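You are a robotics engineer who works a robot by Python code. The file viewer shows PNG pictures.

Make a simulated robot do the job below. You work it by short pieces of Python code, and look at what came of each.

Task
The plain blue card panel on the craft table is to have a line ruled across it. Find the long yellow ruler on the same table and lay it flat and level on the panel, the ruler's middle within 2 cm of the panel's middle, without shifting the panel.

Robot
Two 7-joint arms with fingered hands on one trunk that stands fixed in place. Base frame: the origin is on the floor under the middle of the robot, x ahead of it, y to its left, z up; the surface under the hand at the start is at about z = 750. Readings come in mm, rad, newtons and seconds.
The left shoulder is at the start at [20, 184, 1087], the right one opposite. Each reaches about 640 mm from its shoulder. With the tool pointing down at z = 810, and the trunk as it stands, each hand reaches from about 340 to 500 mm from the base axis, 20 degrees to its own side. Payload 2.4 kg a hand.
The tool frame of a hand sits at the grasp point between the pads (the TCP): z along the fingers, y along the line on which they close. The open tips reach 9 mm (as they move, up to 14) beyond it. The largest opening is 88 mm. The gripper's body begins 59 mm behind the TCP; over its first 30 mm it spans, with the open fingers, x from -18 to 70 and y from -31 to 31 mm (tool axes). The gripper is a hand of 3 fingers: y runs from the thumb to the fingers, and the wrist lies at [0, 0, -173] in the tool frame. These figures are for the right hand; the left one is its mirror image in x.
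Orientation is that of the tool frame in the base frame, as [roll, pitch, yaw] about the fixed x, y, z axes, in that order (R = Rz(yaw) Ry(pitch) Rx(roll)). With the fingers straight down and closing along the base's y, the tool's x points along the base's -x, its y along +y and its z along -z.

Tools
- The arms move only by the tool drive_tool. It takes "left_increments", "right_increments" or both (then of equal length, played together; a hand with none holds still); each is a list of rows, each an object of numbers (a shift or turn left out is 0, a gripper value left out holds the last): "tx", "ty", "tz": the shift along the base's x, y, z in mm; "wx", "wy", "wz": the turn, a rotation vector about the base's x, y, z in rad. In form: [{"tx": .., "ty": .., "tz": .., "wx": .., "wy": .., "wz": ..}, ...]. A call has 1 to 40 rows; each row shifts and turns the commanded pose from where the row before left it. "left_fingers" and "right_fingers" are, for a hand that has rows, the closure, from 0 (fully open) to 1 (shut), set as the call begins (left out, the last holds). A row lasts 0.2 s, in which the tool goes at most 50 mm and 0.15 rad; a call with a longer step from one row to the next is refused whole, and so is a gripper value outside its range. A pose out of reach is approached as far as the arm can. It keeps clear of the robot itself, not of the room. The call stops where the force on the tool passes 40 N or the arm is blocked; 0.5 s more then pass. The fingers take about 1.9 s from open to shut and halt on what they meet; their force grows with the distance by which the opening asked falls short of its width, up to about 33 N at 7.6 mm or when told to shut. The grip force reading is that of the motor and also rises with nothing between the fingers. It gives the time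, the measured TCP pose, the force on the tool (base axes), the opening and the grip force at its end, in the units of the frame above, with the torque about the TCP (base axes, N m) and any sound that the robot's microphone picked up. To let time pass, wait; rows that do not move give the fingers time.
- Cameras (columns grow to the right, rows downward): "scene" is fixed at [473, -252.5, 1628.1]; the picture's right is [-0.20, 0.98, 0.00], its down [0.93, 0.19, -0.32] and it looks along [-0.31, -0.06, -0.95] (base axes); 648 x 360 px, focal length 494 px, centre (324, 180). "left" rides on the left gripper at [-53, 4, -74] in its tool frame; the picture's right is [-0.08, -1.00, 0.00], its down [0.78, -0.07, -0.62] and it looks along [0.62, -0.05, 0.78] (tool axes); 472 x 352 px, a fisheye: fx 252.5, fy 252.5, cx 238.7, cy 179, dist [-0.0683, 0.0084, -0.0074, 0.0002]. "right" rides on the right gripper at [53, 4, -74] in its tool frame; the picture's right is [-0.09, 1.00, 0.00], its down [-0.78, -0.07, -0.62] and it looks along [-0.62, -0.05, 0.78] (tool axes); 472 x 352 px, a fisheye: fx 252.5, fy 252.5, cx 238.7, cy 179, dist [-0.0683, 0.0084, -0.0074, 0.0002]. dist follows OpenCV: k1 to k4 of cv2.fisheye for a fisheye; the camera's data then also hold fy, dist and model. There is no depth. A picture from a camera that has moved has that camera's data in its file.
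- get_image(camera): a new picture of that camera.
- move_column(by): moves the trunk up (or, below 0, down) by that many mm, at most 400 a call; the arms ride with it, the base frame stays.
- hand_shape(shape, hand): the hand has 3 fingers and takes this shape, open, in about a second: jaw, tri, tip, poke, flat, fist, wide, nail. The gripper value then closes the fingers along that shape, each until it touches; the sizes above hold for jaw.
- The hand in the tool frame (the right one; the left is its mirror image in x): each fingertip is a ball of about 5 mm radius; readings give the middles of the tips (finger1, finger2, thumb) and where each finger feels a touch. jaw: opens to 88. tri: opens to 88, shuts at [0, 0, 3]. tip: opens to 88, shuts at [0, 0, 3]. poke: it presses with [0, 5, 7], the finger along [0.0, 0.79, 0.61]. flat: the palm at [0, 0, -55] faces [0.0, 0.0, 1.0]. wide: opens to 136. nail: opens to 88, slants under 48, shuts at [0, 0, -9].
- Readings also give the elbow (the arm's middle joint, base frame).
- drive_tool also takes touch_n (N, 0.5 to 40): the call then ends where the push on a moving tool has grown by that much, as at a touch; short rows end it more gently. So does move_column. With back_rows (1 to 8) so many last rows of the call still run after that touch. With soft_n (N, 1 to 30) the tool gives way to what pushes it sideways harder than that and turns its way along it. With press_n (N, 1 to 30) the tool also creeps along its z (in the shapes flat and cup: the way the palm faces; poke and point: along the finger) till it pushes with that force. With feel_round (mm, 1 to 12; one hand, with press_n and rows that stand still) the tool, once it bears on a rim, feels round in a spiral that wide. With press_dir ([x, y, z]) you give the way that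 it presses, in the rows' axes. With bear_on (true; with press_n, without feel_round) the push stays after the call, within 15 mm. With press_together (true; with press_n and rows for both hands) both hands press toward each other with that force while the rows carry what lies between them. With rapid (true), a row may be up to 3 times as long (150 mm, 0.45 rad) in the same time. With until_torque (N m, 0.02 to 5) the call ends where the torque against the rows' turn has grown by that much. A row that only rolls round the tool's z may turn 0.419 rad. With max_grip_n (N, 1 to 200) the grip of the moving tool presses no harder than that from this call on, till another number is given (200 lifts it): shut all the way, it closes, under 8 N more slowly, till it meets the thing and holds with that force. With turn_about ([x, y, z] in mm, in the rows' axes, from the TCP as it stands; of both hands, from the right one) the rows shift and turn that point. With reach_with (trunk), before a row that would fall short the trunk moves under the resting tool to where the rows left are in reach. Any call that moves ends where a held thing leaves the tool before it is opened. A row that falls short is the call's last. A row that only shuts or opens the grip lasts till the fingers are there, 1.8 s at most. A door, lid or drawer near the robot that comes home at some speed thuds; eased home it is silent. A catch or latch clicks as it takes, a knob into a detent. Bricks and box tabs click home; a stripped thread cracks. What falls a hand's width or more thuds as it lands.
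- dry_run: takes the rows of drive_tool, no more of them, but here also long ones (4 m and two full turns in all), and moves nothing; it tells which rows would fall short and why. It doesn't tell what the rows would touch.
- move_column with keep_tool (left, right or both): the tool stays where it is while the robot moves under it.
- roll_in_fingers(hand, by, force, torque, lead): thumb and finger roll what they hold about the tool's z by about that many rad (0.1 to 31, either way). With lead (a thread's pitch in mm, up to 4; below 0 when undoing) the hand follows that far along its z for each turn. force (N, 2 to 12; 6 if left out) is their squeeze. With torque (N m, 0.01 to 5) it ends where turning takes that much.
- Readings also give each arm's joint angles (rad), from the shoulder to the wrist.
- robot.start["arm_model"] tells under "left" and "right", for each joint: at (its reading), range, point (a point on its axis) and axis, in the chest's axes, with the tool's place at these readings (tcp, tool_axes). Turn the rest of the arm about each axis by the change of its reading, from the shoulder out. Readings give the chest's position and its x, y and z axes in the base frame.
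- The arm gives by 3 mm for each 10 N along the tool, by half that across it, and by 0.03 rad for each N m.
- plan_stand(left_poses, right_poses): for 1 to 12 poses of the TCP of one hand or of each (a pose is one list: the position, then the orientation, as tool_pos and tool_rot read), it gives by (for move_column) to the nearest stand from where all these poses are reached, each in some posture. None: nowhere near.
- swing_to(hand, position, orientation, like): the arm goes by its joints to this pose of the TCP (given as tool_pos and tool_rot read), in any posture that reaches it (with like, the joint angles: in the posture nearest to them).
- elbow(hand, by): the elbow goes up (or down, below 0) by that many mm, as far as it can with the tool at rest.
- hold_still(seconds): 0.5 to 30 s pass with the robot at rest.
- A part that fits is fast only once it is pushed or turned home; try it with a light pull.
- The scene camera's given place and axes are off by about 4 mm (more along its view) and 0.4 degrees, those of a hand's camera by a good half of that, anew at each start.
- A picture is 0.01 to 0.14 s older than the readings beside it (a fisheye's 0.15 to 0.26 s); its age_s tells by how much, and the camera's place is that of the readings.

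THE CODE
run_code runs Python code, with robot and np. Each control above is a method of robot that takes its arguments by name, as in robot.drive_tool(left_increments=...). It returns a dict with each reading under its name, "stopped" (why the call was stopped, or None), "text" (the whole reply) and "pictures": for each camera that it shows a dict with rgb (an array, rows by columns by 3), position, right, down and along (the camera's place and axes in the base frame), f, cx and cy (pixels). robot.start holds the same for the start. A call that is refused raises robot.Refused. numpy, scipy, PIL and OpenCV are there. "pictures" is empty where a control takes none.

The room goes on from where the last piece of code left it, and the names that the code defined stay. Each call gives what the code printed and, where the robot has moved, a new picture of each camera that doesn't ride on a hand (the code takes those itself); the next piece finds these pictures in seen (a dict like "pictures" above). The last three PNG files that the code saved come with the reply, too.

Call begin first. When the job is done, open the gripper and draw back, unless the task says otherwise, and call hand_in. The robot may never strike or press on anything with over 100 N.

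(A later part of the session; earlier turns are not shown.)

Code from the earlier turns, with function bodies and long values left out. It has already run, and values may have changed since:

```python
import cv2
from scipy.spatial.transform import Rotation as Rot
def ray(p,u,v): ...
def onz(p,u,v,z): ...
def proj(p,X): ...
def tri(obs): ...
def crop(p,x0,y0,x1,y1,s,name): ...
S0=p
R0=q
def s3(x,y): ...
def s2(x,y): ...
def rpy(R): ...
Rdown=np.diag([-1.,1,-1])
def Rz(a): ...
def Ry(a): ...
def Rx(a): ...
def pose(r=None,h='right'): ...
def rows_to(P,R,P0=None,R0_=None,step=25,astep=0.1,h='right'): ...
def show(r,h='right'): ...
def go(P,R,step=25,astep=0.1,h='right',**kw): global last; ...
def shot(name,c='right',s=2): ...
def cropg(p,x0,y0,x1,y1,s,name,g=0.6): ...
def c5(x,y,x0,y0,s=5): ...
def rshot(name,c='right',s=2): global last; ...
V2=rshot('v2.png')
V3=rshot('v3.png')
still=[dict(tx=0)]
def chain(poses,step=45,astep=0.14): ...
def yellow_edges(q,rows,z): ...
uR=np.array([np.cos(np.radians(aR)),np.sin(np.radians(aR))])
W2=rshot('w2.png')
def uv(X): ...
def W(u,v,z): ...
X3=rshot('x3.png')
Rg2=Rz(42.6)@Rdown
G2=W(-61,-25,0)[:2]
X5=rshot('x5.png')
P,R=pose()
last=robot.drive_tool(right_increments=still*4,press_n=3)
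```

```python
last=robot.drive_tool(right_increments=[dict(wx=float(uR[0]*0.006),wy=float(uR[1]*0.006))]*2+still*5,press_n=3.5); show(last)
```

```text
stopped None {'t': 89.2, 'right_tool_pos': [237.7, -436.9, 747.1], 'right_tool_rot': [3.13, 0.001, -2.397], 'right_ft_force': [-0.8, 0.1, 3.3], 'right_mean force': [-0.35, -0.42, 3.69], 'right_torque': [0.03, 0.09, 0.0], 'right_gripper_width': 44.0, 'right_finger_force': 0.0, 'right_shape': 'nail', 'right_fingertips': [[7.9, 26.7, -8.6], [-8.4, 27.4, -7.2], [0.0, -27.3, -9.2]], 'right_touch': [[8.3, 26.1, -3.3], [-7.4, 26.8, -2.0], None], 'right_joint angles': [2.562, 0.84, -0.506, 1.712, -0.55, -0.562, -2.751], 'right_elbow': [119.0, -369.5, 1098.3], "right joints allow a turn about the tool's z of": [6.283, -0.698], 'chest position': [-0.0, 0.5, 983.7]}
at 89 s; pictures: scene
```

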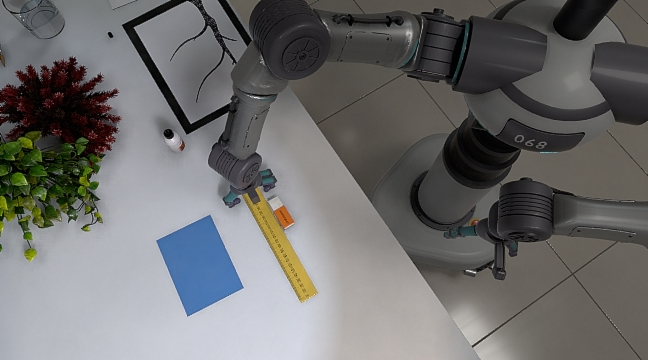

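```python
for i in range(3):
    last=robot.drive_tool(right_increments=[dict(wx=float(uR[0]*0.005),wy=float(uR[1]*0.005))]*2+still*4,press_n=3.5)
    print(last['right_tool_pos'],last['right_tool_rot'],last['right_mean force'],last['right_torque'],last['right_fingertips'],last.get('right_touch'))
    t=last.get('right_touch')
    if t and t[2] is not None: break
```

```text
[236.7, -438.0, 747.7] [3.117, 0.001, -2.396] [-0.63, 0.07, 3.79] [-0.01, -0.09, 0.05] [[7.2, 26.5, -8.7], [-8.4, 27.4, -7.2], [-0.1, -28.3, -9.9]] [None, [-7.7, 26.2, -3.4], [0.2, -27.0, -3.8]]
at 91 s; pictures: scene
```

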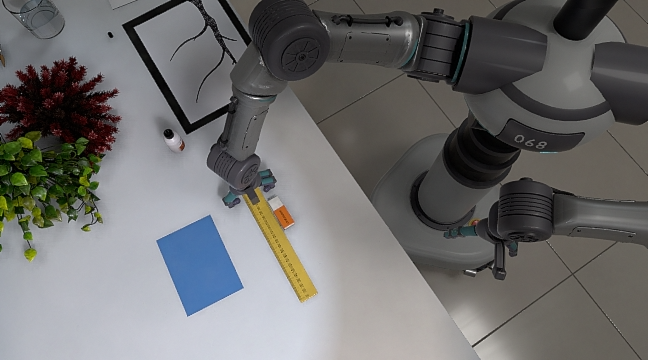

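```python
last=robot.drive_tool(right_increments=still*8,right_fingers=1.0,max_grip_n=5,press_n=3); show(last)
X7=rshot('x7.png'); show(last)
```

```text
stopped None {'t': 92.4, 'right_tool_pos': [236.2, -437.7, 747.9], 'right_tool_rot': [3.117, -0.001, -2.396], 'right_ft_force': [-0.1, 0.0, 4.2], 'right_mean force': [-0.01, -0.13, 2.9], 'right_torque': [0.03, -0.01, -0.03], 'right_gripper_width': 28.3, 'right_finger_force': 4.6, 'right_shape': 'nail', 'right_fingertips': [[7.9, 17.4, -8.8], [-8.1, 17.9, -9.0], [-0.8, -22.2, -9.8]], 'right_touch': [[8.2, 14.5, -4.6], [-7.7, 15.2, -4.9], [-0.3, -19.1, -5.9]], 'right_joint angles': [2.555, 0.845, -0.496, 1.698, -0.546, -0.585, -2.754], 'right_elbow': [118.0, -370.0, 1095.1], "right joints allow a turn about the tool's z of": [6.283, -0.698], 'chest position': [-0.0, 0.5, 983.7]}
stopped None {'t': 93.0, 'right_tool_pos': [236.2, -437.7, 747.9], 'right_tool_rot': [3.117, 0.001, -2.396], 'right_ft_force': [-0.3, -0.7, 3.9], 'right_mean force': [-0.45, 0.16, 3.72], 'right_torque': [0.0, 0.0, -0.02], 'right_gripper_width': 28.2, 'right_finger_force': 4.7, 'right_shape': 'nail', 'right_fingertips': [[7.9, 17.4, -8.8], [-8.1, 17.9, -9.0], [-0.8, -22.2, -9.8]], 'right_touch': [[7.6, 14.4, -5.2], [-7.0, 15.3, -4.9], [0.2, -18.7, -5.4]], 'right_joint angles': [2.555, 0.845, -0.496, 1.698, -0.546, -0.585, -2.754], 'right_elbow': [118.0, -370.0, 1095.1], 'chest position': [-0.0, 0.5, 983.7]}
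at 93 s; pictures: scene, x7.png
```

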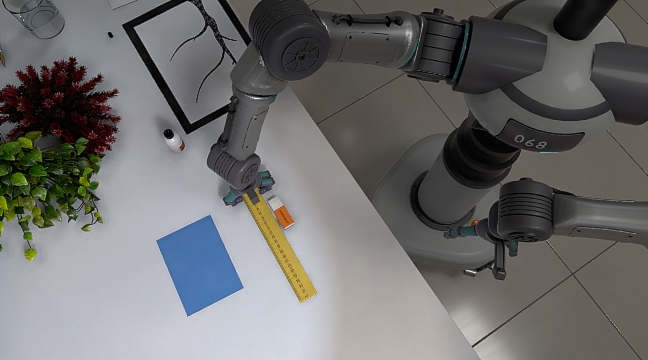

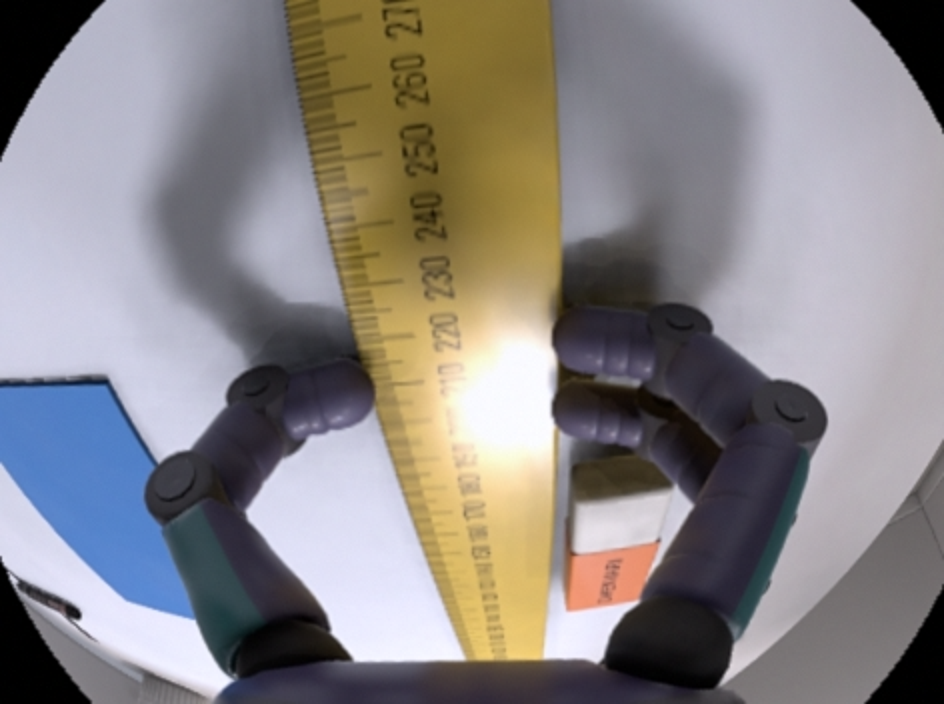

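```python
last=robot.drive_tool(right_increments=still*4,right_fingers=1.0,max_grip_n=9); show(last)
last=robot.drive_tool(right_increments=[dict(tz=3)]*4); show(last)
X8=rshot('x8.png'); show(last)
def ruler_fit(q,rows=[5,20,40,60,80,100,120,285,300,315,325],wref=None):
    P,R=q['tool']
    out=[]
    for a,b in yellow_edges(q,rows,P[2]+4.6):
        A=R.T@(a-P);B=R.T@(b-P)
        out.append([(A[0]+B[0])/2,A[1],B[1],B[1]-A[1]])
    return np.array(out)
print(ruler_fit(X7));print(ruler_fit(X8))
```

```text
stopped None {'t': 93.9, 'right_tool_pos': [236.2, -437.7, 748.0], 'right_tool_rot': [3.117, 0.0, -2.397], 'right_ft_force': [-0.5, 0.4, 4.3], 'right_mean force': [-0.2, 0.04, 3.96], 'right_torque': [0.02, -0.01, 0.0], 'right_gripper_width': 28.1, 'right_finger_force': 4.7, 'right_shape': 'nail', 'right_fingertips': [[7.9, 17.4, -8.8], [-8.1, 17.9, -9.0], [-0.8, -22.2, -9.8]], 'right_touch': [[8.5, 14.4, -6.0], [-8.1, 14.6, -5.2], [0.0, -19.4, -5.8]], 'right_joint angles': [2.557, 0.845, -0.496, 1.698, -0.546, -0.586, -2.754], 'right_elbow': [118.0, -370.0, 1095.1], "right joints allow a turn about the tool's z of": [6.283, -0.698], 'chest position': [-0.0, 0.6, 983.7]}
stopped None {'t': 95.1, 'right_tool_pos': [237.5, -437.3, 756.7], 'right_tool_rot': [3.117, -0.002, -2.397], 'right_ft_force': [0.6, 0.0, -0.7], 'right_torque': [0.01, -0.01, 0.01], 'right_gripper_width': 25.7, 'right_finger_force': 8.7, 'right_shape': 'nail', 'right_fingertips': [[7.6, 18.1, -7.9], [-8.5, 18.1, -8.3], [-0.8, -22.2, -8.8]], 'right_touch': [[8.4, 14.9, -3.0], [-8.4, 14.9, -2.4], [0.1, -18.1, -3.9]], 'right_joint angles': [2.604, 0.826, -0.52, 1.712, -0.543, -0.611, -2.758], 'right_elbow': [117.4, -368.8, 1103.2], "right joints allow a turn about the tool's z of": [6.283, -0.524], 'chest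 position': [0.1, 0.3, 983.7]}
stopped None {'t': 95.7, 'right_tool_pos': [237.6, -437.3, 756.7], 'right_tool_rot': [3.117, -0.002, -2.397], 'right_ft_force': [-0.2, 0.3, -0.5], 'right_mean force': [0.08, 0.39, -0.05], 'right_torque': [-0.06, -0.02, 0.01], 'right_gripper_width': 25.7, 'right_finger_force': 8.8, 'right_shape': 'nail', 'right_fingertips': [[7.6, 18.1, -7.9], [-8.5, 18.1, -8.3], [-0.8, -22.2, -8.8]], 'right_touch': [[8.7, 14.7, -2.6], [-7.6, 14.8, -2.8], [-0.2, -18.7, -4.2]], 'right_joint angles': [2.602, 0.826, -0.52, 1.712, -0.543, -0.611, -2.758], 'right_elbow': [117.4, -368.8, 1103.2], 'chest position': [0.1, 0.3, 983.7]}
[[  55.96  -19.9    14.52   34.42]
 [  51.3   -19.85   14.55   34.4 ]
 [  45.23  -19.87   14.54   34.41]
 [  39.21  -19.93   14.5    34.43]
 [  33.1   -19.89   14.56   34.46]
 [  26.82  -19.93   14.49   34.43]
 [  20.23  -19.91   14.57   34.48]
 [ -86.16  -19.55   47.11   66.67]
 [-110.    -19.42   47.56   66.98]
 [-134.86  -19.3    14.61   33.91]
 [-162.51  -19.07   14.67   33.74]]
[[  58.46  -22.02   13.3    35.32]
 [  53.67  -21.9    13.29   35.2 ]
 [  47.43  -21.84   13.27   35.11]
 [  41.23  -21.75   13.24   34.99]
 [  34.96  -21.75   13.25   35.  ]
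 [  28.52  -21.8    13.28   35.08]
 [  21.76  -21.68   13.35   35.03]
 [ -86.09  -20.27   40.13   60.4 ]
 [-105.47  -19.96   12.85   32.81]
 [-137.12  -19.55   12.72   32.26]
 [-165.41  -19.11   12.63   31.74]]
at 96 s; pictures: scene, x8.png
```

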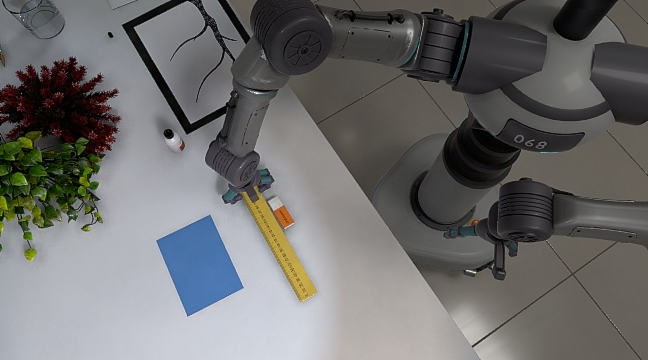

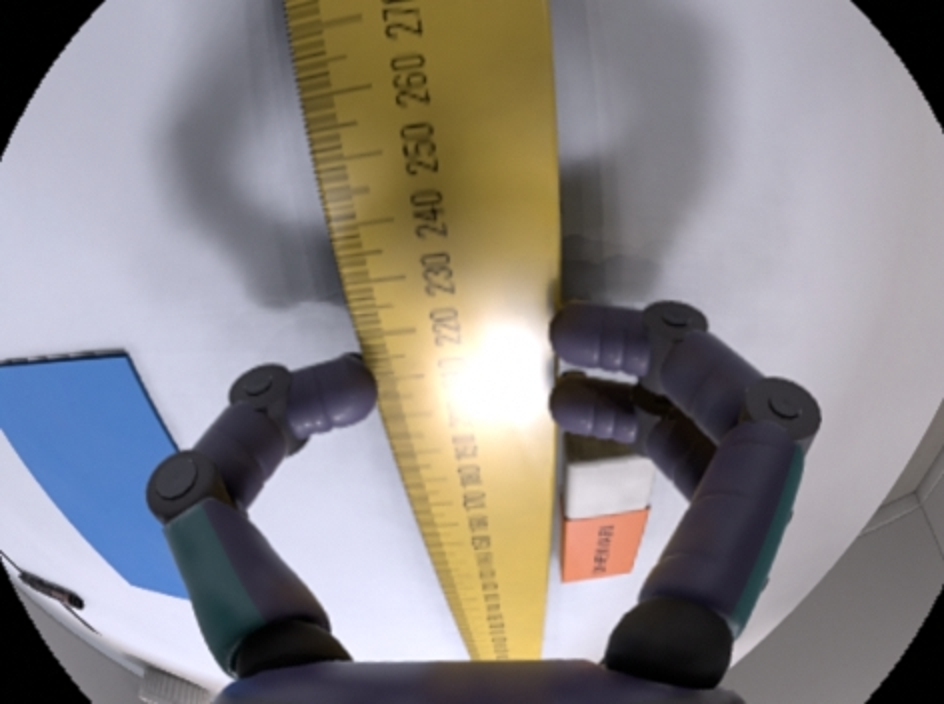

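```python
last=robot.drive_tool(right_increments=[dict(tz=4)]*7); show(last)
X9=rshot('x9.png'); 
print(ruler_fit(X9))
last=robot.hold_still(seconds=2); 
X10=rshot('x10.png'); show(last)
print(ruler_fit(X10))
```

```text
stopped None {'t': 97.6, 'right_tool_pos': [236.4, -437.4, 786.8], 'right_tool_rot': [3.117, -0.002, -2.397], 'right_ft_force': [0.2, -0.3, -0.2], 'right_torque': [0.0, -0.01, -0.01], 'right_gripper_width': 25.6, 'right_finger_force': 8.8, 'right_shape': 'nail', 'right_fingertips': [[7.6, 18.1, -7.9], [-8.5, 18.1, -8.3], [-0.8, -22.2, -8.8]], 'right_touch': [[6.6, 15.3, -2.7], [-8.1, 15.1, -2.4], [-0.3, -18.9, -4.3]], 'right_joint angles': [2.712, 0.78, -0.567, 1.735, -0.527, -0.682, -2.77], 'right_elbow': [108.1, -364.3, 1120.1], "right joints allow a turn about the tool's z of": [6.283, -0.524], 'chest position': [0.2, 0.3, 983.7]}
[[  56.69  -22.17   13.01   35.18]
 [  51.93  -22.03   13.06   35.09]
 [  45.75  -22.02   13.03   35.05]
 [  39.6   -21.95   13.04   34.99]
 [  33.38  -21.82   12.99   34.8 ]
 [  26.98  -21.78   13.01   34.8 ]
 [  20.26  -21.5    13.02   34.52]
 [ -82.93  -19.63   12.94   32.56]
 [-106.34  -19.17   12.88   32.06]
 [-137.96  -18.33   12.82   31.15]
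 [-166.24  -17.84   12.85   30.69]]
stopped None {'t': 100.8, 'right_tool_pos': [235.7, -437.3, 786.2], 'right_tool_rot': [3.117, -0.002, -2.397], 'right_ft_force': [0.0, 0.3, -0.1], 'right_mean force': [-0.07, -0.19, -0.41], 'right_torque': [-0.02, 0.0, 0.0], 'right_gripper_width': 25.6, 'right_finger_force': 8.8, 'right_shape': 'nail', 'right_fingertips': [[7.6, 18.1, -7.9], [-8.5, 18.1, -8.3], [-0.8, -22.2, -8.8]], 'right_touch': [[6.2, 15.3, -2.8], [-7.9, 14.7, -2.9], [-0.1, -18.9, -3.5]], 'right_joint angles': [2.712, 0.778, -0.567, 1.733, -0.527, -0.686, -2.77], 'right_elbow': [108.1, -364.3, 1120.1], 'chest position': [0.1, 0.3, 983.7]}
[[  56.7   -22.2    13.02   35.22]
 [  51.94  -22.08   13.07   35.15]
 [  45.74  -22.04   13.07   35.11]
 [  39.58  -21.99   13.07   35.06]
 [  33.35  -21.87   13.02   34.9 ]
 [  26.94  -21.82   13.03   34.85]
 [  20.21  -21.53   13.05   34.58]
 [ -83.13  -19.68   12.97   32.65]
 [-106.58  -19.2    12.91   32.11]
 [-138.23  -18.65   12.83   31.48]
 [-166.57  -18.08   12.88   30.96]]
at 101 s; pictures: scene, x9.png, x10.png
```

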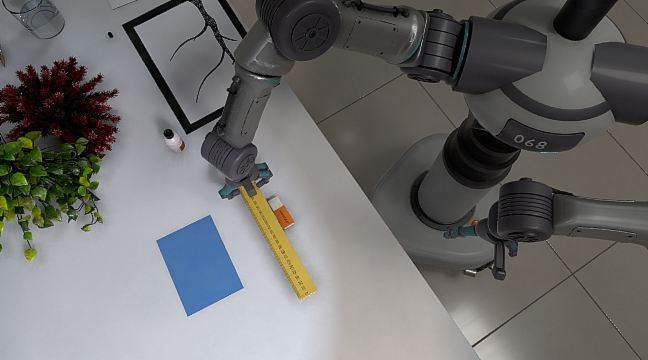

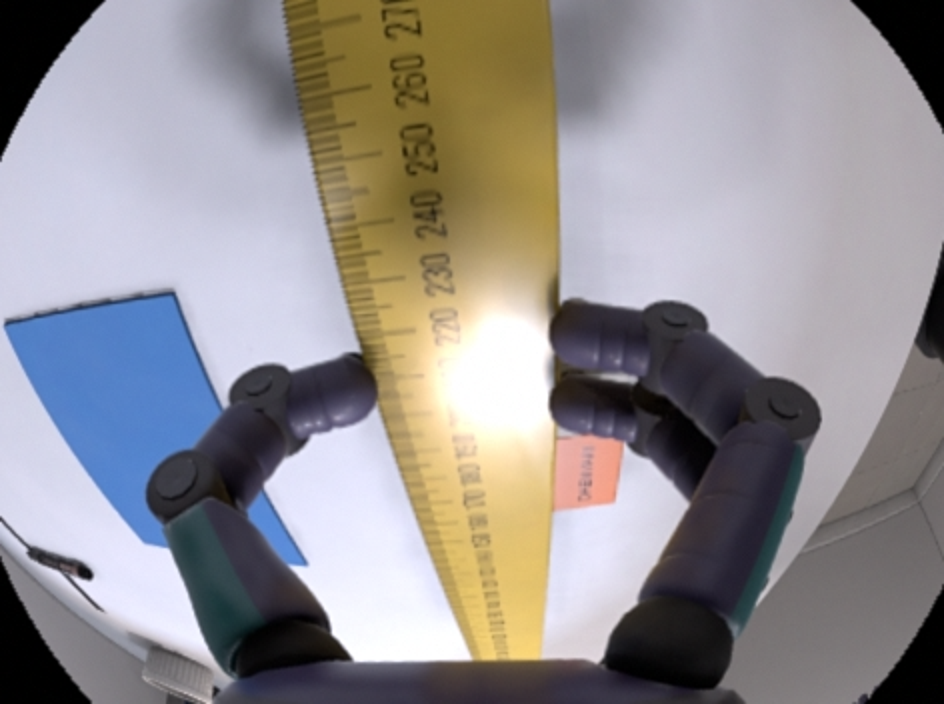

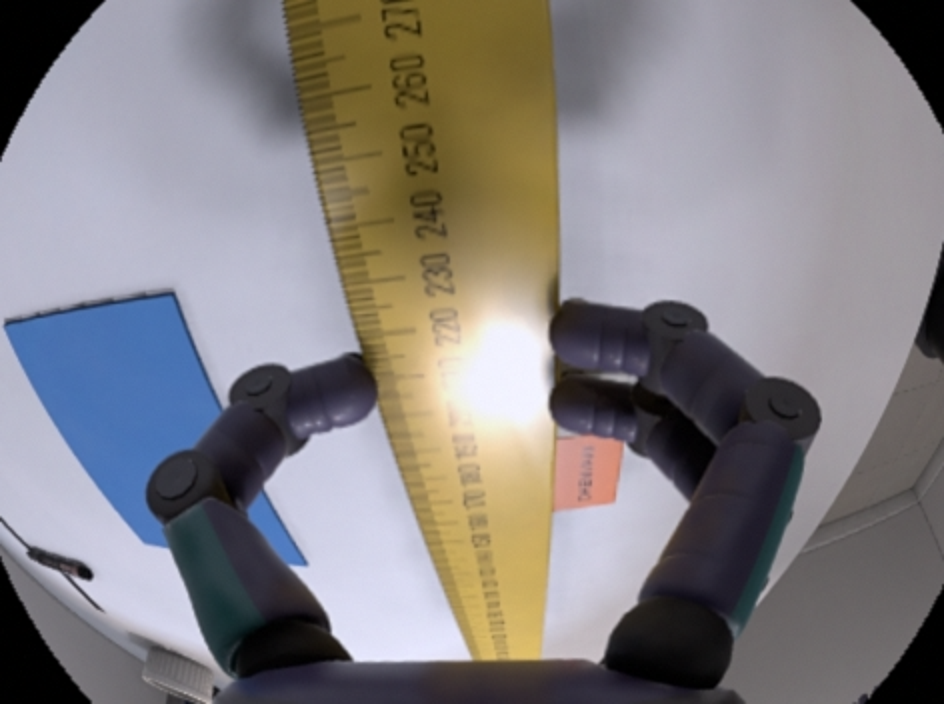

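```python
P,R=X7['tool']
for nm,a in {'220':(447,331),'230':(439,277),'240':(430,216),'250':(420,151),'260':(413,79)}.items():
    print(nm,R.T@(onz(X7,*s2(*a),752.5)-P))
print('eraser hand',[uv(onz(X3,*s2(*a),761.5)) for a in [(537,253),(595,252),(595,378),(545,382)]])
S2=seen['scene']
crop(S2,240,180,340,315,8,'a.png')
crop(S0,145,200,255,325,8,'b.png')
print('pen',[onz(V3,*s2(*a),752) for a in [(14,420),(47,462),(108,472),(75,483),(108,528)]])
def blue_quad(q,z=751):
    rgb=q['rgb'].astype(float); b=rgb[...,2]-rgb[...,0]
    big=cv2.resize(b,None,fx=4,fy=4,interpolation=cv2.INTER_CUBIC)
    m=(big>50).astype(np.uint8)
    cs,_=cv2.findContours(m,cv2.RETR_EXTERNAL,cv2.CHAIN_APPROX_NONE)
    cs=[c for c in cs if cv2.contourArea(c)>3000]
    pts=np.vstack(cs)[:,0,:]
    X=np.array([onz(q,(u+.5)/4-.5,(v+.5)/4-.5,z)[:2] for u,v in pts],np.float32)
    return cv2.minAreaRect(X)
for nm,q in dict(S0=S0,S2=S2,R0=R0,V2=V2,W2=W2,X3=X3).items(): print(nm,blue_quad(q))
```

```text
220 [ 3.54 -4.17 -4.71]
230 [13.73 -4.19 -4.72]
240 [23.98 -4.24 -4.73]
250 [34.03 -4.41 -4.74]
260 [44.61 -4.1  -4.75]
eraser hand [array([-30.61,  -9.9 , 761.5 ]), array([-29.16,  11.45, 761.5 ]), array([ 31.32,  12.23, 761.5 ]), array([ 30.79,  -9.71, 761.5 ])]
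pen [array([ 653.2 , -662.47,  752.  ]), array([ 687.04, -612.35,  752.  ]), array([ 609.44, -529.08,  752.  ]), array([ 686.38, -570.58,  752.  ]), array([ 752.2 , -522.67,  752.  ])]
S0 ((381.51239013671875, -497.70562744140625), (148.89630126953125, 105.91602325439453), 39.012054443359375)
S2 ((381.4543762207031, -497.69268798828125), (149.0455322265625, 105.81838989257812), 39.009037017822266)
R0 ((384.5926208496094, -495.2361145019531), (151.6361541748047, 108.87003326416016), 40.00038146972656)
V2 ((385.66650390625, -496.7732849121094), (152.05653381347656, 109.86566162109375), 39.95782470703125)
W2 ((386.0596618652344, -494.7407531738281), (149.74349975585938, 107.40287780761719), 39.95153045654297)
X3 ((385.9143371582031, -493.90972900390625), (150.5869140625, 108.48904418945312), 39.91209030151367)
at 101 s; pictures: a.png, b.png
```

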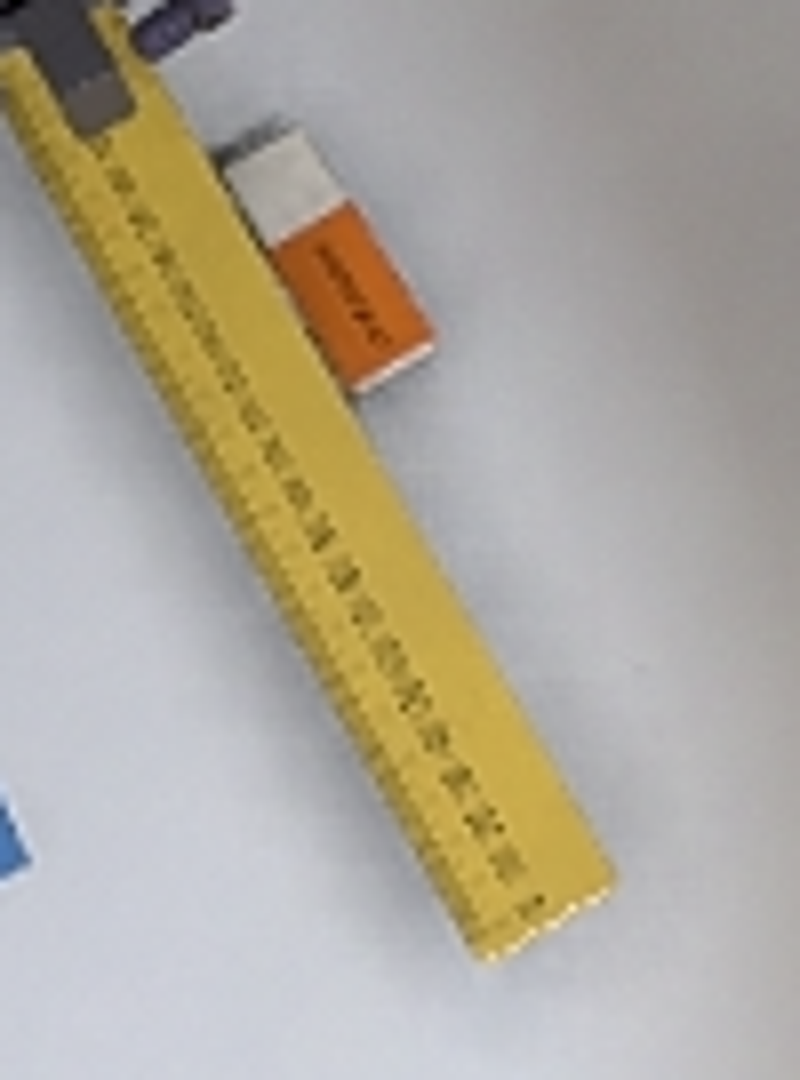

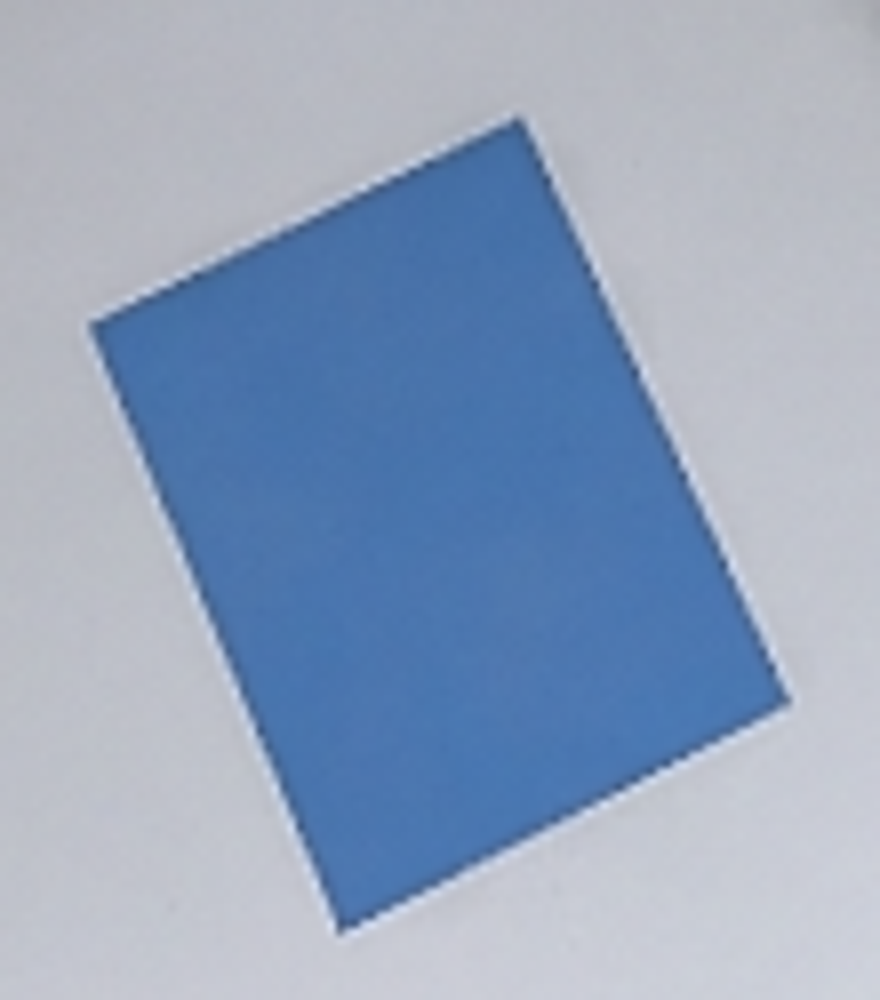

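```python
P,R=pose()
fe=[onz(S2,*c5(*a,240,180,8),783) for a in [(480,965),(620,880)]]
print('far end in tool',[R.T@(f-P) for f in fe])
print('eraser scene',[uv(onz(S2,*c5(*a,240,180,8),761.5)) for a in [(222,165),(297,127),(438,345),(358,393)]])
C=np.array([383.5,-495.5]); aP=-50.3
dP=np.array([np.cos(np.radians(aP)),np.sin(np.radians(aP))]); nP=np.array([-dP[1],dP[0]])
yaw0=np.degrees(np.arctan2(-R[1,0],-R[0,0])); print(yaw0)
Rrel=Rz(-yaw0)@R
Rp=Rz(aP)@Ry(-1.8)@Rrel
T=C+dP*(5-65)+nP*2
print(T,'near end uv',uv(np.array([*(C+dP*(5-156)),750])))
rows=chain([([P[0],P[1],800],R),([*T,800],Rp),([*T,748],Rp)])
print(len(rows),robot.dry_run(right_increments=rows)['text'])
```

```text
far end in tool [array([-216.16,  -22.27,    2.22]), array([-216.24,   11.61,    3.05])]
eraser scene [array([-32.62,  -8.5 , 761.5 ]), array([-30.9 ,  10.53, 761.5 ]), array([ 30.07,  10.07, 761.5 ]), array([ 29.51, -10.76, 761.5 ])]
42.66201650714169
[ 346.71 -448.06] near end uv [ 14.2  -19.38 750.  ]
15 every row is in reach
right fingertips at the last pose, as now bent (base frame): [[357.0, -430.0, 756.0], [367.0, -443.0, 757.0], [331.0, -462.0, 757.0]]
at 101 s; pictures: scene
```

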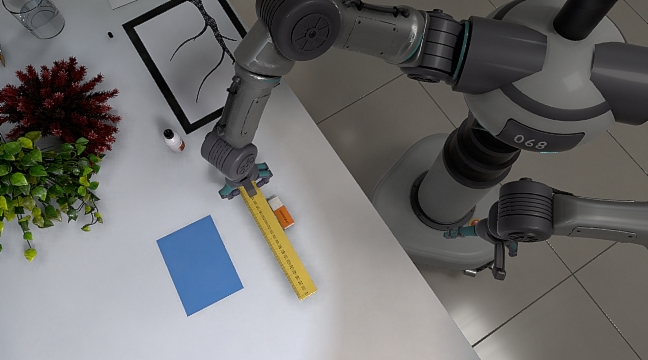

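```python
T=C+dP*(6-63)+nP*2
go([P[0],P[1],800],R,step=4)
P0,Ra=pose()
d=np.array([*T,800])-P0; w=Rot.from_matrix(Rp@Ra.T).as_rotvec()
n=38; s=(1-np.cos(np.linspace(0,np.pi,n+1)))/2; ds=np.diff(s)
rows=[dict(tx=float(d[0]*k),ty=float(d[1]*k),tz=float(d[2]*k),wx=float(w[0]*k),wy=float(w[1]*k),wz=float(w[2]*k)) for k in ds]
last=robot.drive_tool(right_increments=rows); show(last)
Y1=rshot('y1.png'); show(last)
print(ruler_fit(Y1))
```

```text
stopped None {'t': 101.8, 'right_tool_pos': [236.2, -438.1, 799.3], 'right_tool_rot': [3.117, -0.002, -2.397], 'right_ft_force': [0.2, 0.8, 0.1], 'right_torque': [-0.01, -0.02, 0.01], 'right_gripper_width': 25.6, 'right_finger_force': 9.0, 'right_shape': 'nail', 'right_fingertips': [[7.6, 18.1, -7.9], [-8.5, 18.1, -8.3], [-0.8, -22.2, -8.8]], 'right_touch': [[7.2, 14.9, -3.1], [-8.4, 15.6, -3.0], [0.3, -19.5, -3.8]], 'right_joint angles': [2.754, 0.757, -0.579, 1.737, -0.518, -0.724, -2.775], 'right_elbow': [104.1, -360.2, 1127.6], "right joints allow a turn about the tool's z of": [6.283, -0.524], 'chest position': [0.1, 0.4, 983.7]}
stopped None {'t': 109.7, 'right_tool_pos': [350.2, -449.6, 799.8], 'right_tool_rot': [3.116, 0.03, 2.265], 'right_ft_force': [0.4, -0.1, 0.3], 'right_torque': [0.03, 0.0, -0.02], 'right_gripper_width': 20.6, 'right_finger_force': 8.8, 'right_shape': 'nail', 'right_fingertips': [[8.0, 18.4, -7.1], [-7.7, 9.6, -10.6], [-0.1, -20.1, -7.8]], 'right_touch': [[5.6, 16.1, -2.6], None, [2.8, -17.6, -3.6]], 'right_joint angles': [2.18, 0.548, -0.436, 1.119, 0.117, -0.934, -1.443], 'right_elbow': [195.4, -319.8, 1079.7], "right joints allow a turn about the tool's z of": [4.887, -1.92], 'chest position': [0.2, 0.3, 983.7]}
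stopped None {'t': 110.3, 'right_tool_pos': [350.2, -449.6, 799.8], 'right_tool_rot': [3.116, 0.03, 2.267], 'right_ft_force': [0.3, -0.4, -0.1], 'right_mean force': [0.26, 0.63, -0.14], 'right_torque': [0.0, 0.01, -0.01], 'right_gripper_width': 20.6, 'right_finger_force': 9.1, 'right_shape': 'nail', 'right_fingertips': [[8.0, 18.4, -7.1], [-7.7, 9.6, -10.6], [-0.1, -20.1, -7.8]], 'right_touch': [[5.6, 16.5, -3.1], None, [3.2, -17.4, -3.6]], 'right_joint angles': [2.18, 0.548, -0.436, 1.119, 0.117, -0.934, -1.443], 'right_elbow': [197.3, -318.6, 1078.7], 'chest position': [0.2, 0.3, 983.7]}
[[   58.37   -25.92    16.67    42.58]
 [   53.46   -25.27    16.58    41.85]
 [   47.07   -24.46    16.48    40.94]
 [   40.72   -23.59    16.39    39.98]
 [   34.3    -22.72    16.29    39.01]
 [   27.69   -21.91    16.17    38.08]
 [   20.76   -21.07    16.17    37.24]
 [  -90.62    -6.88    14.39    21.27]
 [ -141.87  -169.71  -150.76    18.95]
 [ -322.96  -639.83  -185.94   453.89]
 [ -700.98 -1460.25  -314.04  1146.21]]
at 110 s; pictures: scene, y1.png
```

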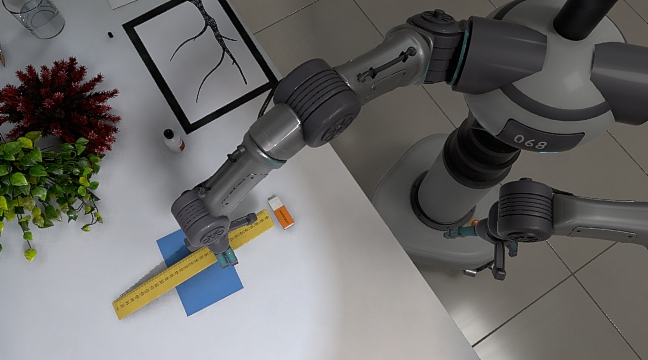

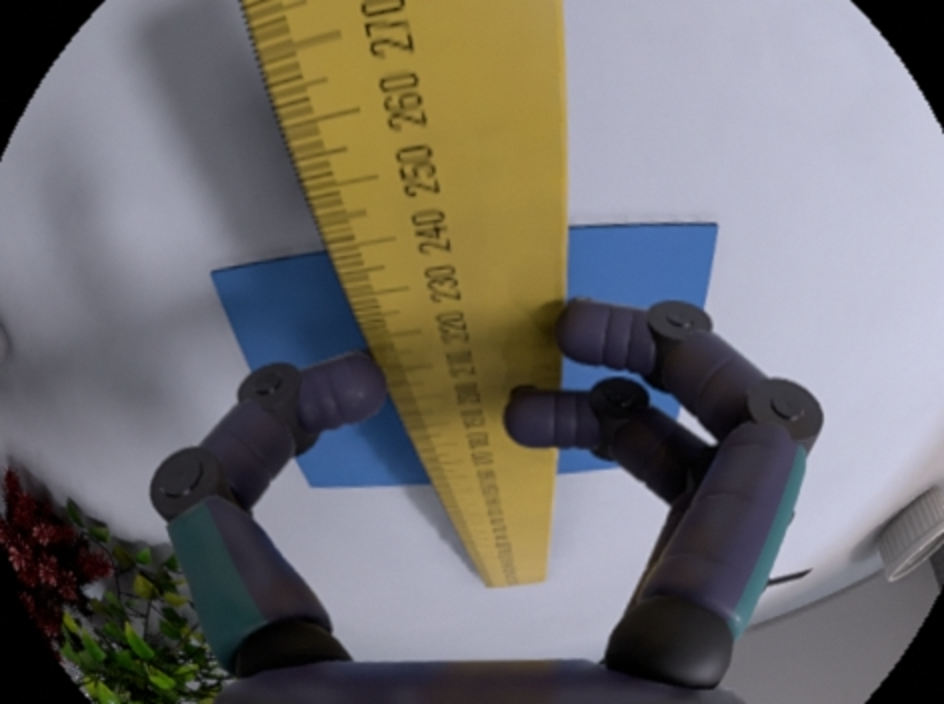

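```python
S3=seen['scene']
crop(S3,100,185,305,335,6,'a.png')
print('panel',blue_quad(S3), 'was', blue_quad(S0))
P,R=pose()
def pc(X): return np.array([(X[:2]-C)@dP,(X[:2]-C)@nP,X[2]])
print('tcp',pc(P))
print('far end hand',[pc(onz(Y1,*s2(*a),752.5)) for a in [(487,588),(546,582)]])
print('panel corners hand',[pc(onz(Y1,*s2(*a),751)) for a in [(211,271),(718,223),(310,487)]])
print('far end scene',[pc(onz(S3,*a,752.5)) for a in [(111.3,303.5),(119,319.5)]])
print('panel scene',pc(np.array([*blue_quad(S0)[0],751])))
```

```text
panel ((379.5079040527344, -495.1062316894531), (148.68699645996094, 111.85379791259766), 38.99364471435547) was ((381.51239013671875, -497.70562744140625), (148.89630126953125, 105.91602325439453), 39.012054443359375)
tcp [-56.59   3.7  799.8 ]
far end hand [array([165.91,  -7.29, 752.5 ]), array([164.  ,  27.34, 752.5 ])]
panel corners hand [array([-51.66, -76.28, 751.  ]), array([-52.42,  75.54, 751.  ]), array([ 56.69, -76.84, 751.  ])]
far end scene [array([160.75, -10.17, 752.5 ]), array([158.44,  21.17, 752.5 ])]
panel scene [  0.43  -2.94 751.  ]
at 110 s; pictures: a.png
```

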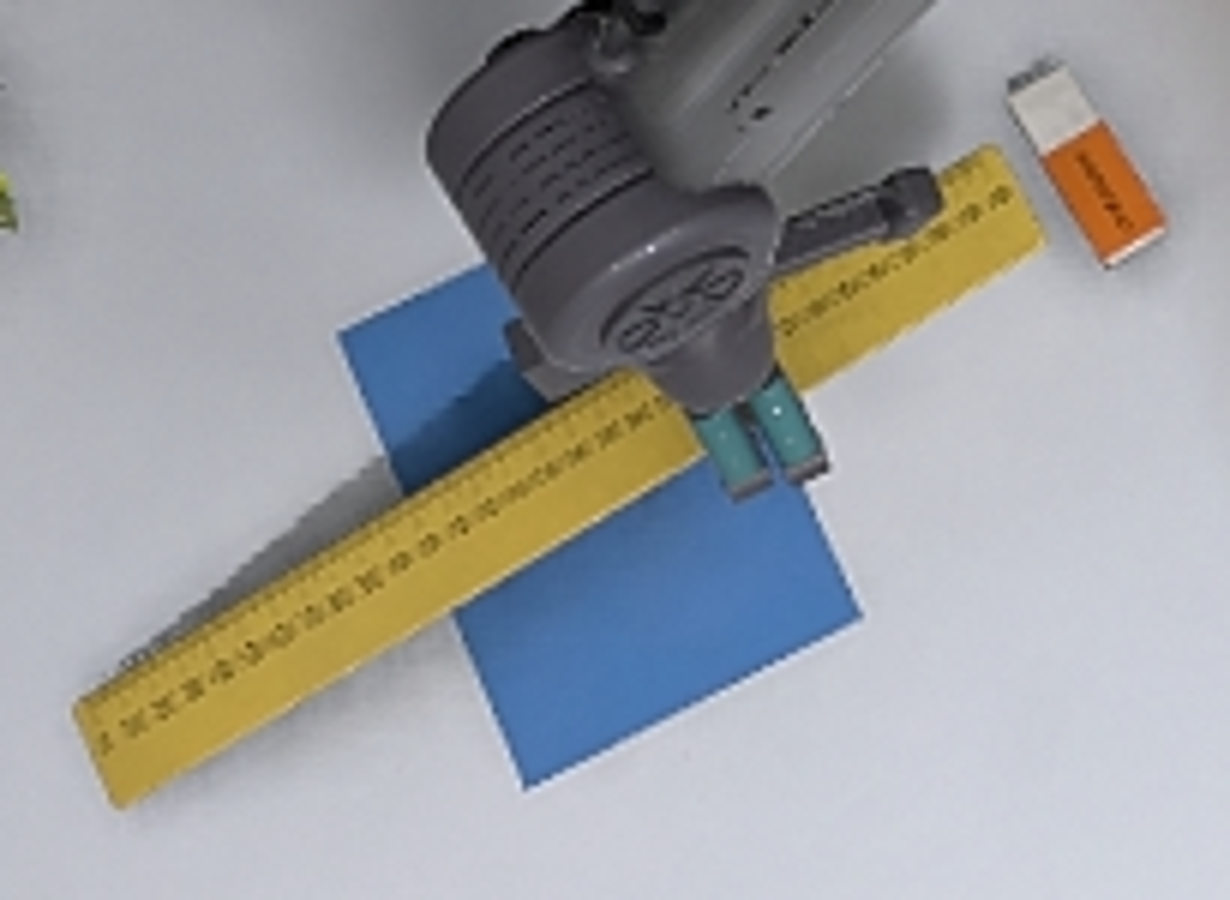

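```python
P,R=pose()
T2=C+dP*(-60)+nP*1.5
go([*T2,765],R,step=2.5)
Y2=rshot('y2.png'); show(last)
S4=robot.get_image(camera='scene')['pictures']['scene']
crop(S4,100,185,305,335,6,'a.png')
print(pc(pose()[0]))
```

```text
stopped None {'t': 113.8, 'right_tool_pos': [346.9, -448.9, 765.3], 'right_tool_rot': [3.116, 0.03, 2.267], 'right_ft_force': [0.4, -0.5, -0.4], 'right_torque': [0.0, 0.0, 0.01], 'right_gripper_width': 20.6, 'right_finger_force': 8.8, 'right_shape': 'nail', 'right_fingertips': [[8.0, 18.4, -7.1], [-7.7, 9.6, -10.6], [-0.1, -20.1, -7.8]], 'right_touch': [[3.9, 17.5, -2.1], None, [3.2, -16.6, -3.7]], 'right_joint angles': [2.103, 0.576, -0.393, 1.147, 0.124, -0.834, -1.457], 'right_elbow': [202.9, -322.7, 1061.4], "right joints allow a turn about the tool's z of": [4.887, -2.094], 'chest position': [0.2, 0.4, 983.7]}
stopped None {'t': 114.4, 'right_tool_pos': [347.1, -449.0, 764.8], 'right_tool_rot': [3.116, 0.03, 2.267], 'right_ft_force': [0.2, 0.8, -0.2], 'right_mean force': [0.15, 0.02, -0.36], 'right_torque': [-0.04, 0.02, -0.02], 'right_gripper_width': 20.6, 'right_finger_force': 8.7, 'right_shape': 'nail', 'right_fingertips': [[8.0, 18.4, -7.1], [-7.7, 9.6, -10.6], [-0.1, -20.1, -7.8]], 'right_touch': [[3.1, 17.1, -2.7], None, [3.1, -17.6, -3.0]], 'right_joint angles': [2.1, 0.578, -0.391, 1.143, 0.124, -0.836, -1.457], 'right_elbow': [201.4, -322.8, 1061.5], 'chest position': [0.2, 0.3, 983.7]}
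[-59.03   1.7  764.8 ]
at 114 s; pictures: scene, y2.png, a.png
```

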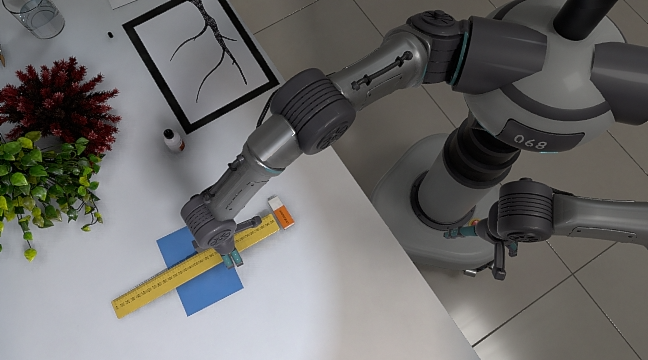

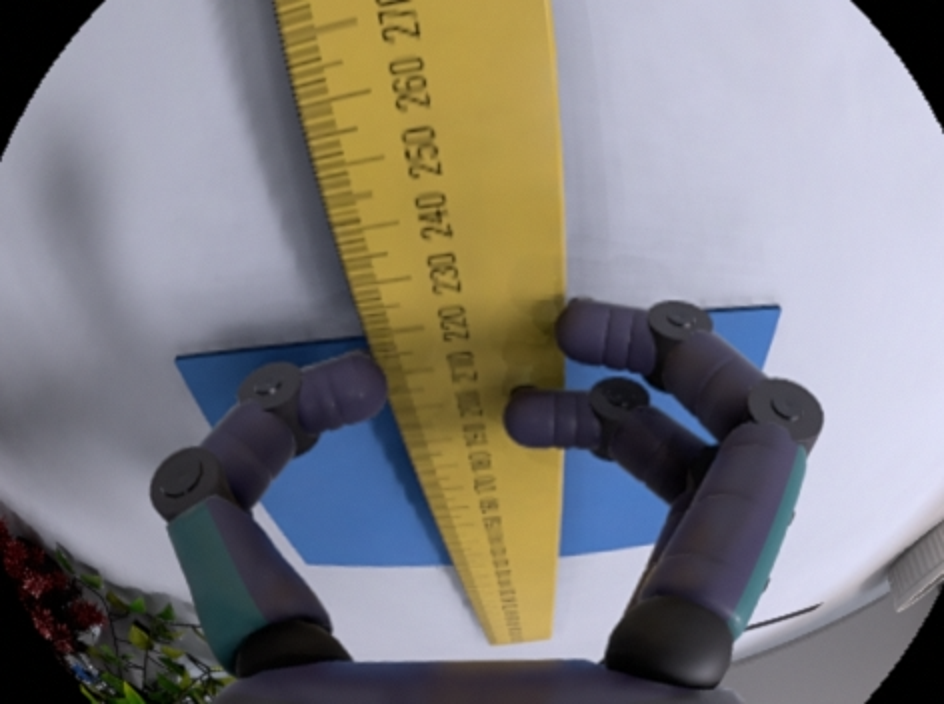

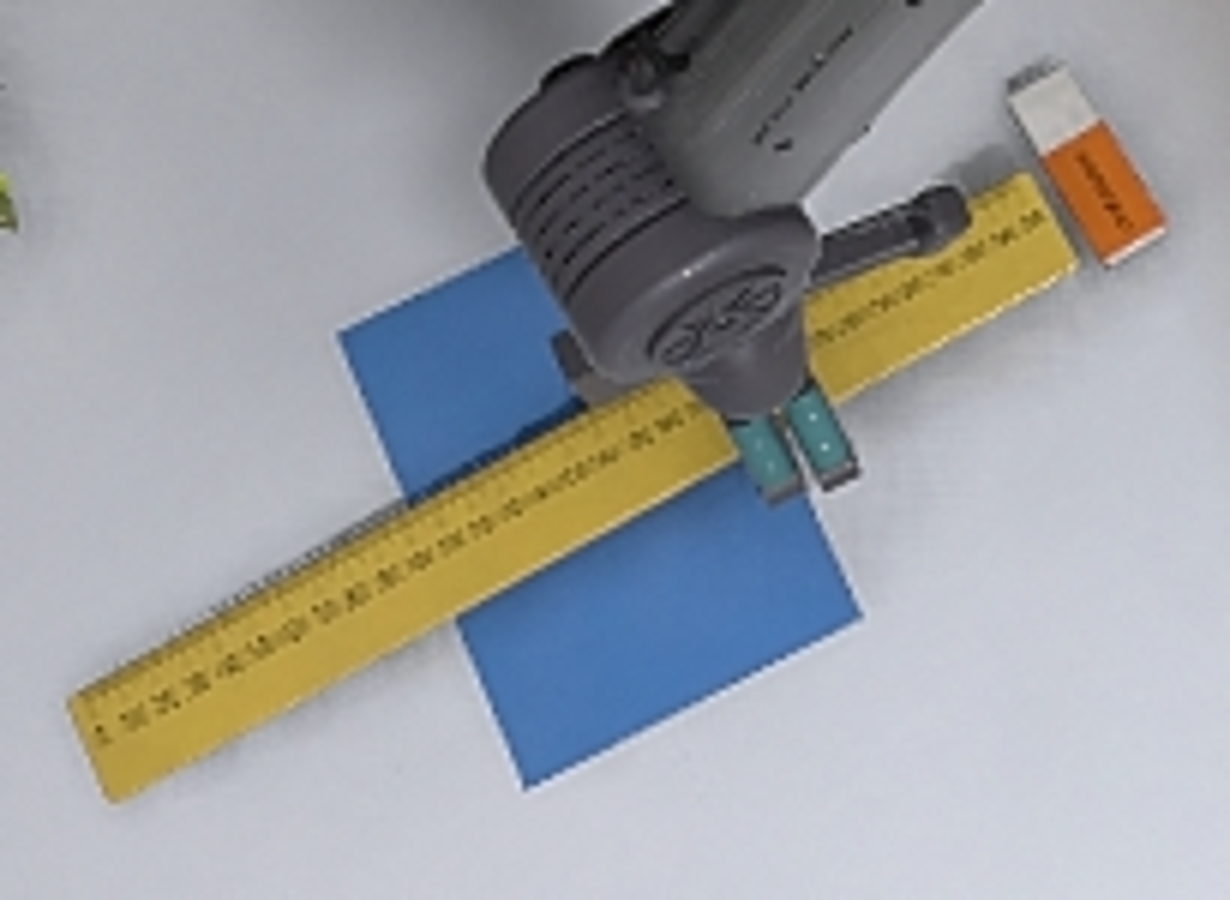

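```python
fe=[onz(S4,*c5(*a,100,185,6),752.5) for a in [(66,703),(112,803)]]
ne=[onz(S4,*c5(*a,100,185,6),776) for a in [(1030,171),(1080,265)]]
er=[onz(S4,*c5(*a,100,185,6),761.5) for a in [(1008,97),(1108,268)]]
print('far',[pc(x) for x in fe],'near',[pc(x) for x in ne],'eraser',[pc(x) for x in er])
print('near uv',[uv(x) for x in ne],'eraser uv',[uv(x) for x in er])
mid=np.mean(fe+ne,0); print('mid rel. panel',pc(mid)-pc(np.array([*blue_quad(S0)[0],751])))
```

```text
far [array([160.81, -13.54, 752.5 ]), array([158.94,  18.88, 752.5 ])] near [array([-152.69,  -18.33,  776.  ]), array([-153.1 ,   14.13,  776.  ])] eraser [array([-157.39,  -46.44,  761.5 ]), array([-160.46,   15.3 ,  761.5 ])]
near uv [array([ -3.89, -15.97, 776.  ]), array([ 28.46, -18.61, 776.  ])] eraser uv [array([-31.44,  -8.64, 761.5 ]), array([ 30.32, -11.4 , 761.5 ])]
mid rel. panel [ 3.06  3.23 13.25]
at 114 s; pictures: none, as the robot has not moved
```

```python
P,R=pose()
T3=C+dP*(-57.5)+nP*0.8
go([*T3,756],R,step=1.5)
last=robot.hold_still(seconds=0.5); show(last)
last=robot.drive_tool(right_increments=[dict(tz=-0.5)]*16,touch_n=1.2); show(last)
Y3=rshot('y3.png'); show(last)
S5=robot.get_image(camera='scene')['pictures']['scene']
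crop(S5,100,185,305,335,6,'a.png')
print(pc(pose()[0]))
```

```text
stopped stopped in row 6 (right hand): the held thing left the tool; the commanded pose is now the measured one {'t': 116.3, 'right_tool_pos': [345.0, -449.1, 755.2], 'right_tool_rot': [3.116, 0.03, 2.267], 'right_ft_force': [0.0, -0.3, -0.3], 'right_torque': [0.03, 0.0, -0.02], 'right_gripper_width': 5.2, 'right_finger_force': 0.1, 'right_shape': 'nail', 'right_fingertips': [[7.7, 6.9, -8.2], [-7.9, 6.4, -9.3], [-0.3, -9.6, -8.3]], 'right_joint angles': [2.066, 0.59, -0.374, 1.124, 0.127, -0.824, -1.461], 'right_elbow': [198.6, -325.7, 1054.8], "right joints allow a turn about the tool's z of": [4.887, -2.094], 'chest position': [0.2, 0.4, 983.7]}
stopped None {'t': 116.8, 'right_tool_pos': [345.0, -449.1, 755.2], 'right_tool_rot': [3.116, 0.03, 2.267], 'right_ft_force': [0.3, 0.1, 0.3], 'right_mean force': [-0.12, -0.03, 0.23], 'right_torque': [-0.01, -0.02, -0.01], 'right_gripper_width': 0.0, 'right_finger_force': 6.9, 'right_shape': 'nail', 'right_fingertips': [[7.8, 1.6, -7.3], [-8.0, 2.2, -7.8], [-0.4, -3.4, -8.9]], 'right_joint angles': [2.066, 0.59, -0.374, 1.124, 0.127, -0.824, -1.461], 'right_elbow': [198.6, -325.7, 1054.8], 'chest position': [0.2, 0.3, 983.7]}
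stopped stopped in row 12 (right hand): the force on the tool changed by as much as was asked; the commanded pose now lies on the row's line, as far along as the tool got {'t': 119.8, 'right_tool_pos': [345.8, -449.5, 750.7], 'right_tool_rot': [3.116, 0.03, 2.267], 'right_ft_force': [0.3, -0.8, 0.1], 'right_torque': [0.02, -0.04, 0.0], 'right_gripper_width': 0.0, 'right_finger_force': 9.2, 'right_shape': 'nail', 'right_fingertips': [[8.1, -0.9, -9.8], [-7.7, -1.0, -9.8], [-0.8, -2.1, -11.3]], 'right_joint angles': [2.047, 0.593, -0.363, 1.114, 0.129, -0.817, -1.461], 'right_elbow': [202.4, -325.4, 1049.0], "right joints allow a turn about the tool's z of": [4.887, -2.094], 'chest position': [0.1, 0.4, 983.7]}
stopped None {'t': 120.5, 'right_tool_pos': [345.8, -449.5, 750.7], 'right_tool_rot': [3.116, 0.03, 2.267], 'right_ft_force': [-0.5, -1.0, 1.3], 'right_mean force': [0.01, 0.45, 0.58], 'right_torque': [0.01, -0.03, -0.01], 'right_gripper_width': 0.0, 'right_finger_force': 9.0, 'right_shape': 'nail', 'right_fingertips': [[8.1, -0.9, -9.8], [-7.7, -1.0, -9.8], [-0.8, -2.1, -11.3]], 'right_joint angles': [2.047, 0.593, -0.363, 1.114, 0.129, -0.817, -1.463], 'right_elbow': [202.4, -325.4, 1049.0], 'chest position': [0.1, 0.4, 983.7]}
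[-59.47   0.38 750.7 ]
at 121 s; pictures: scene, y3.png, a.png
```

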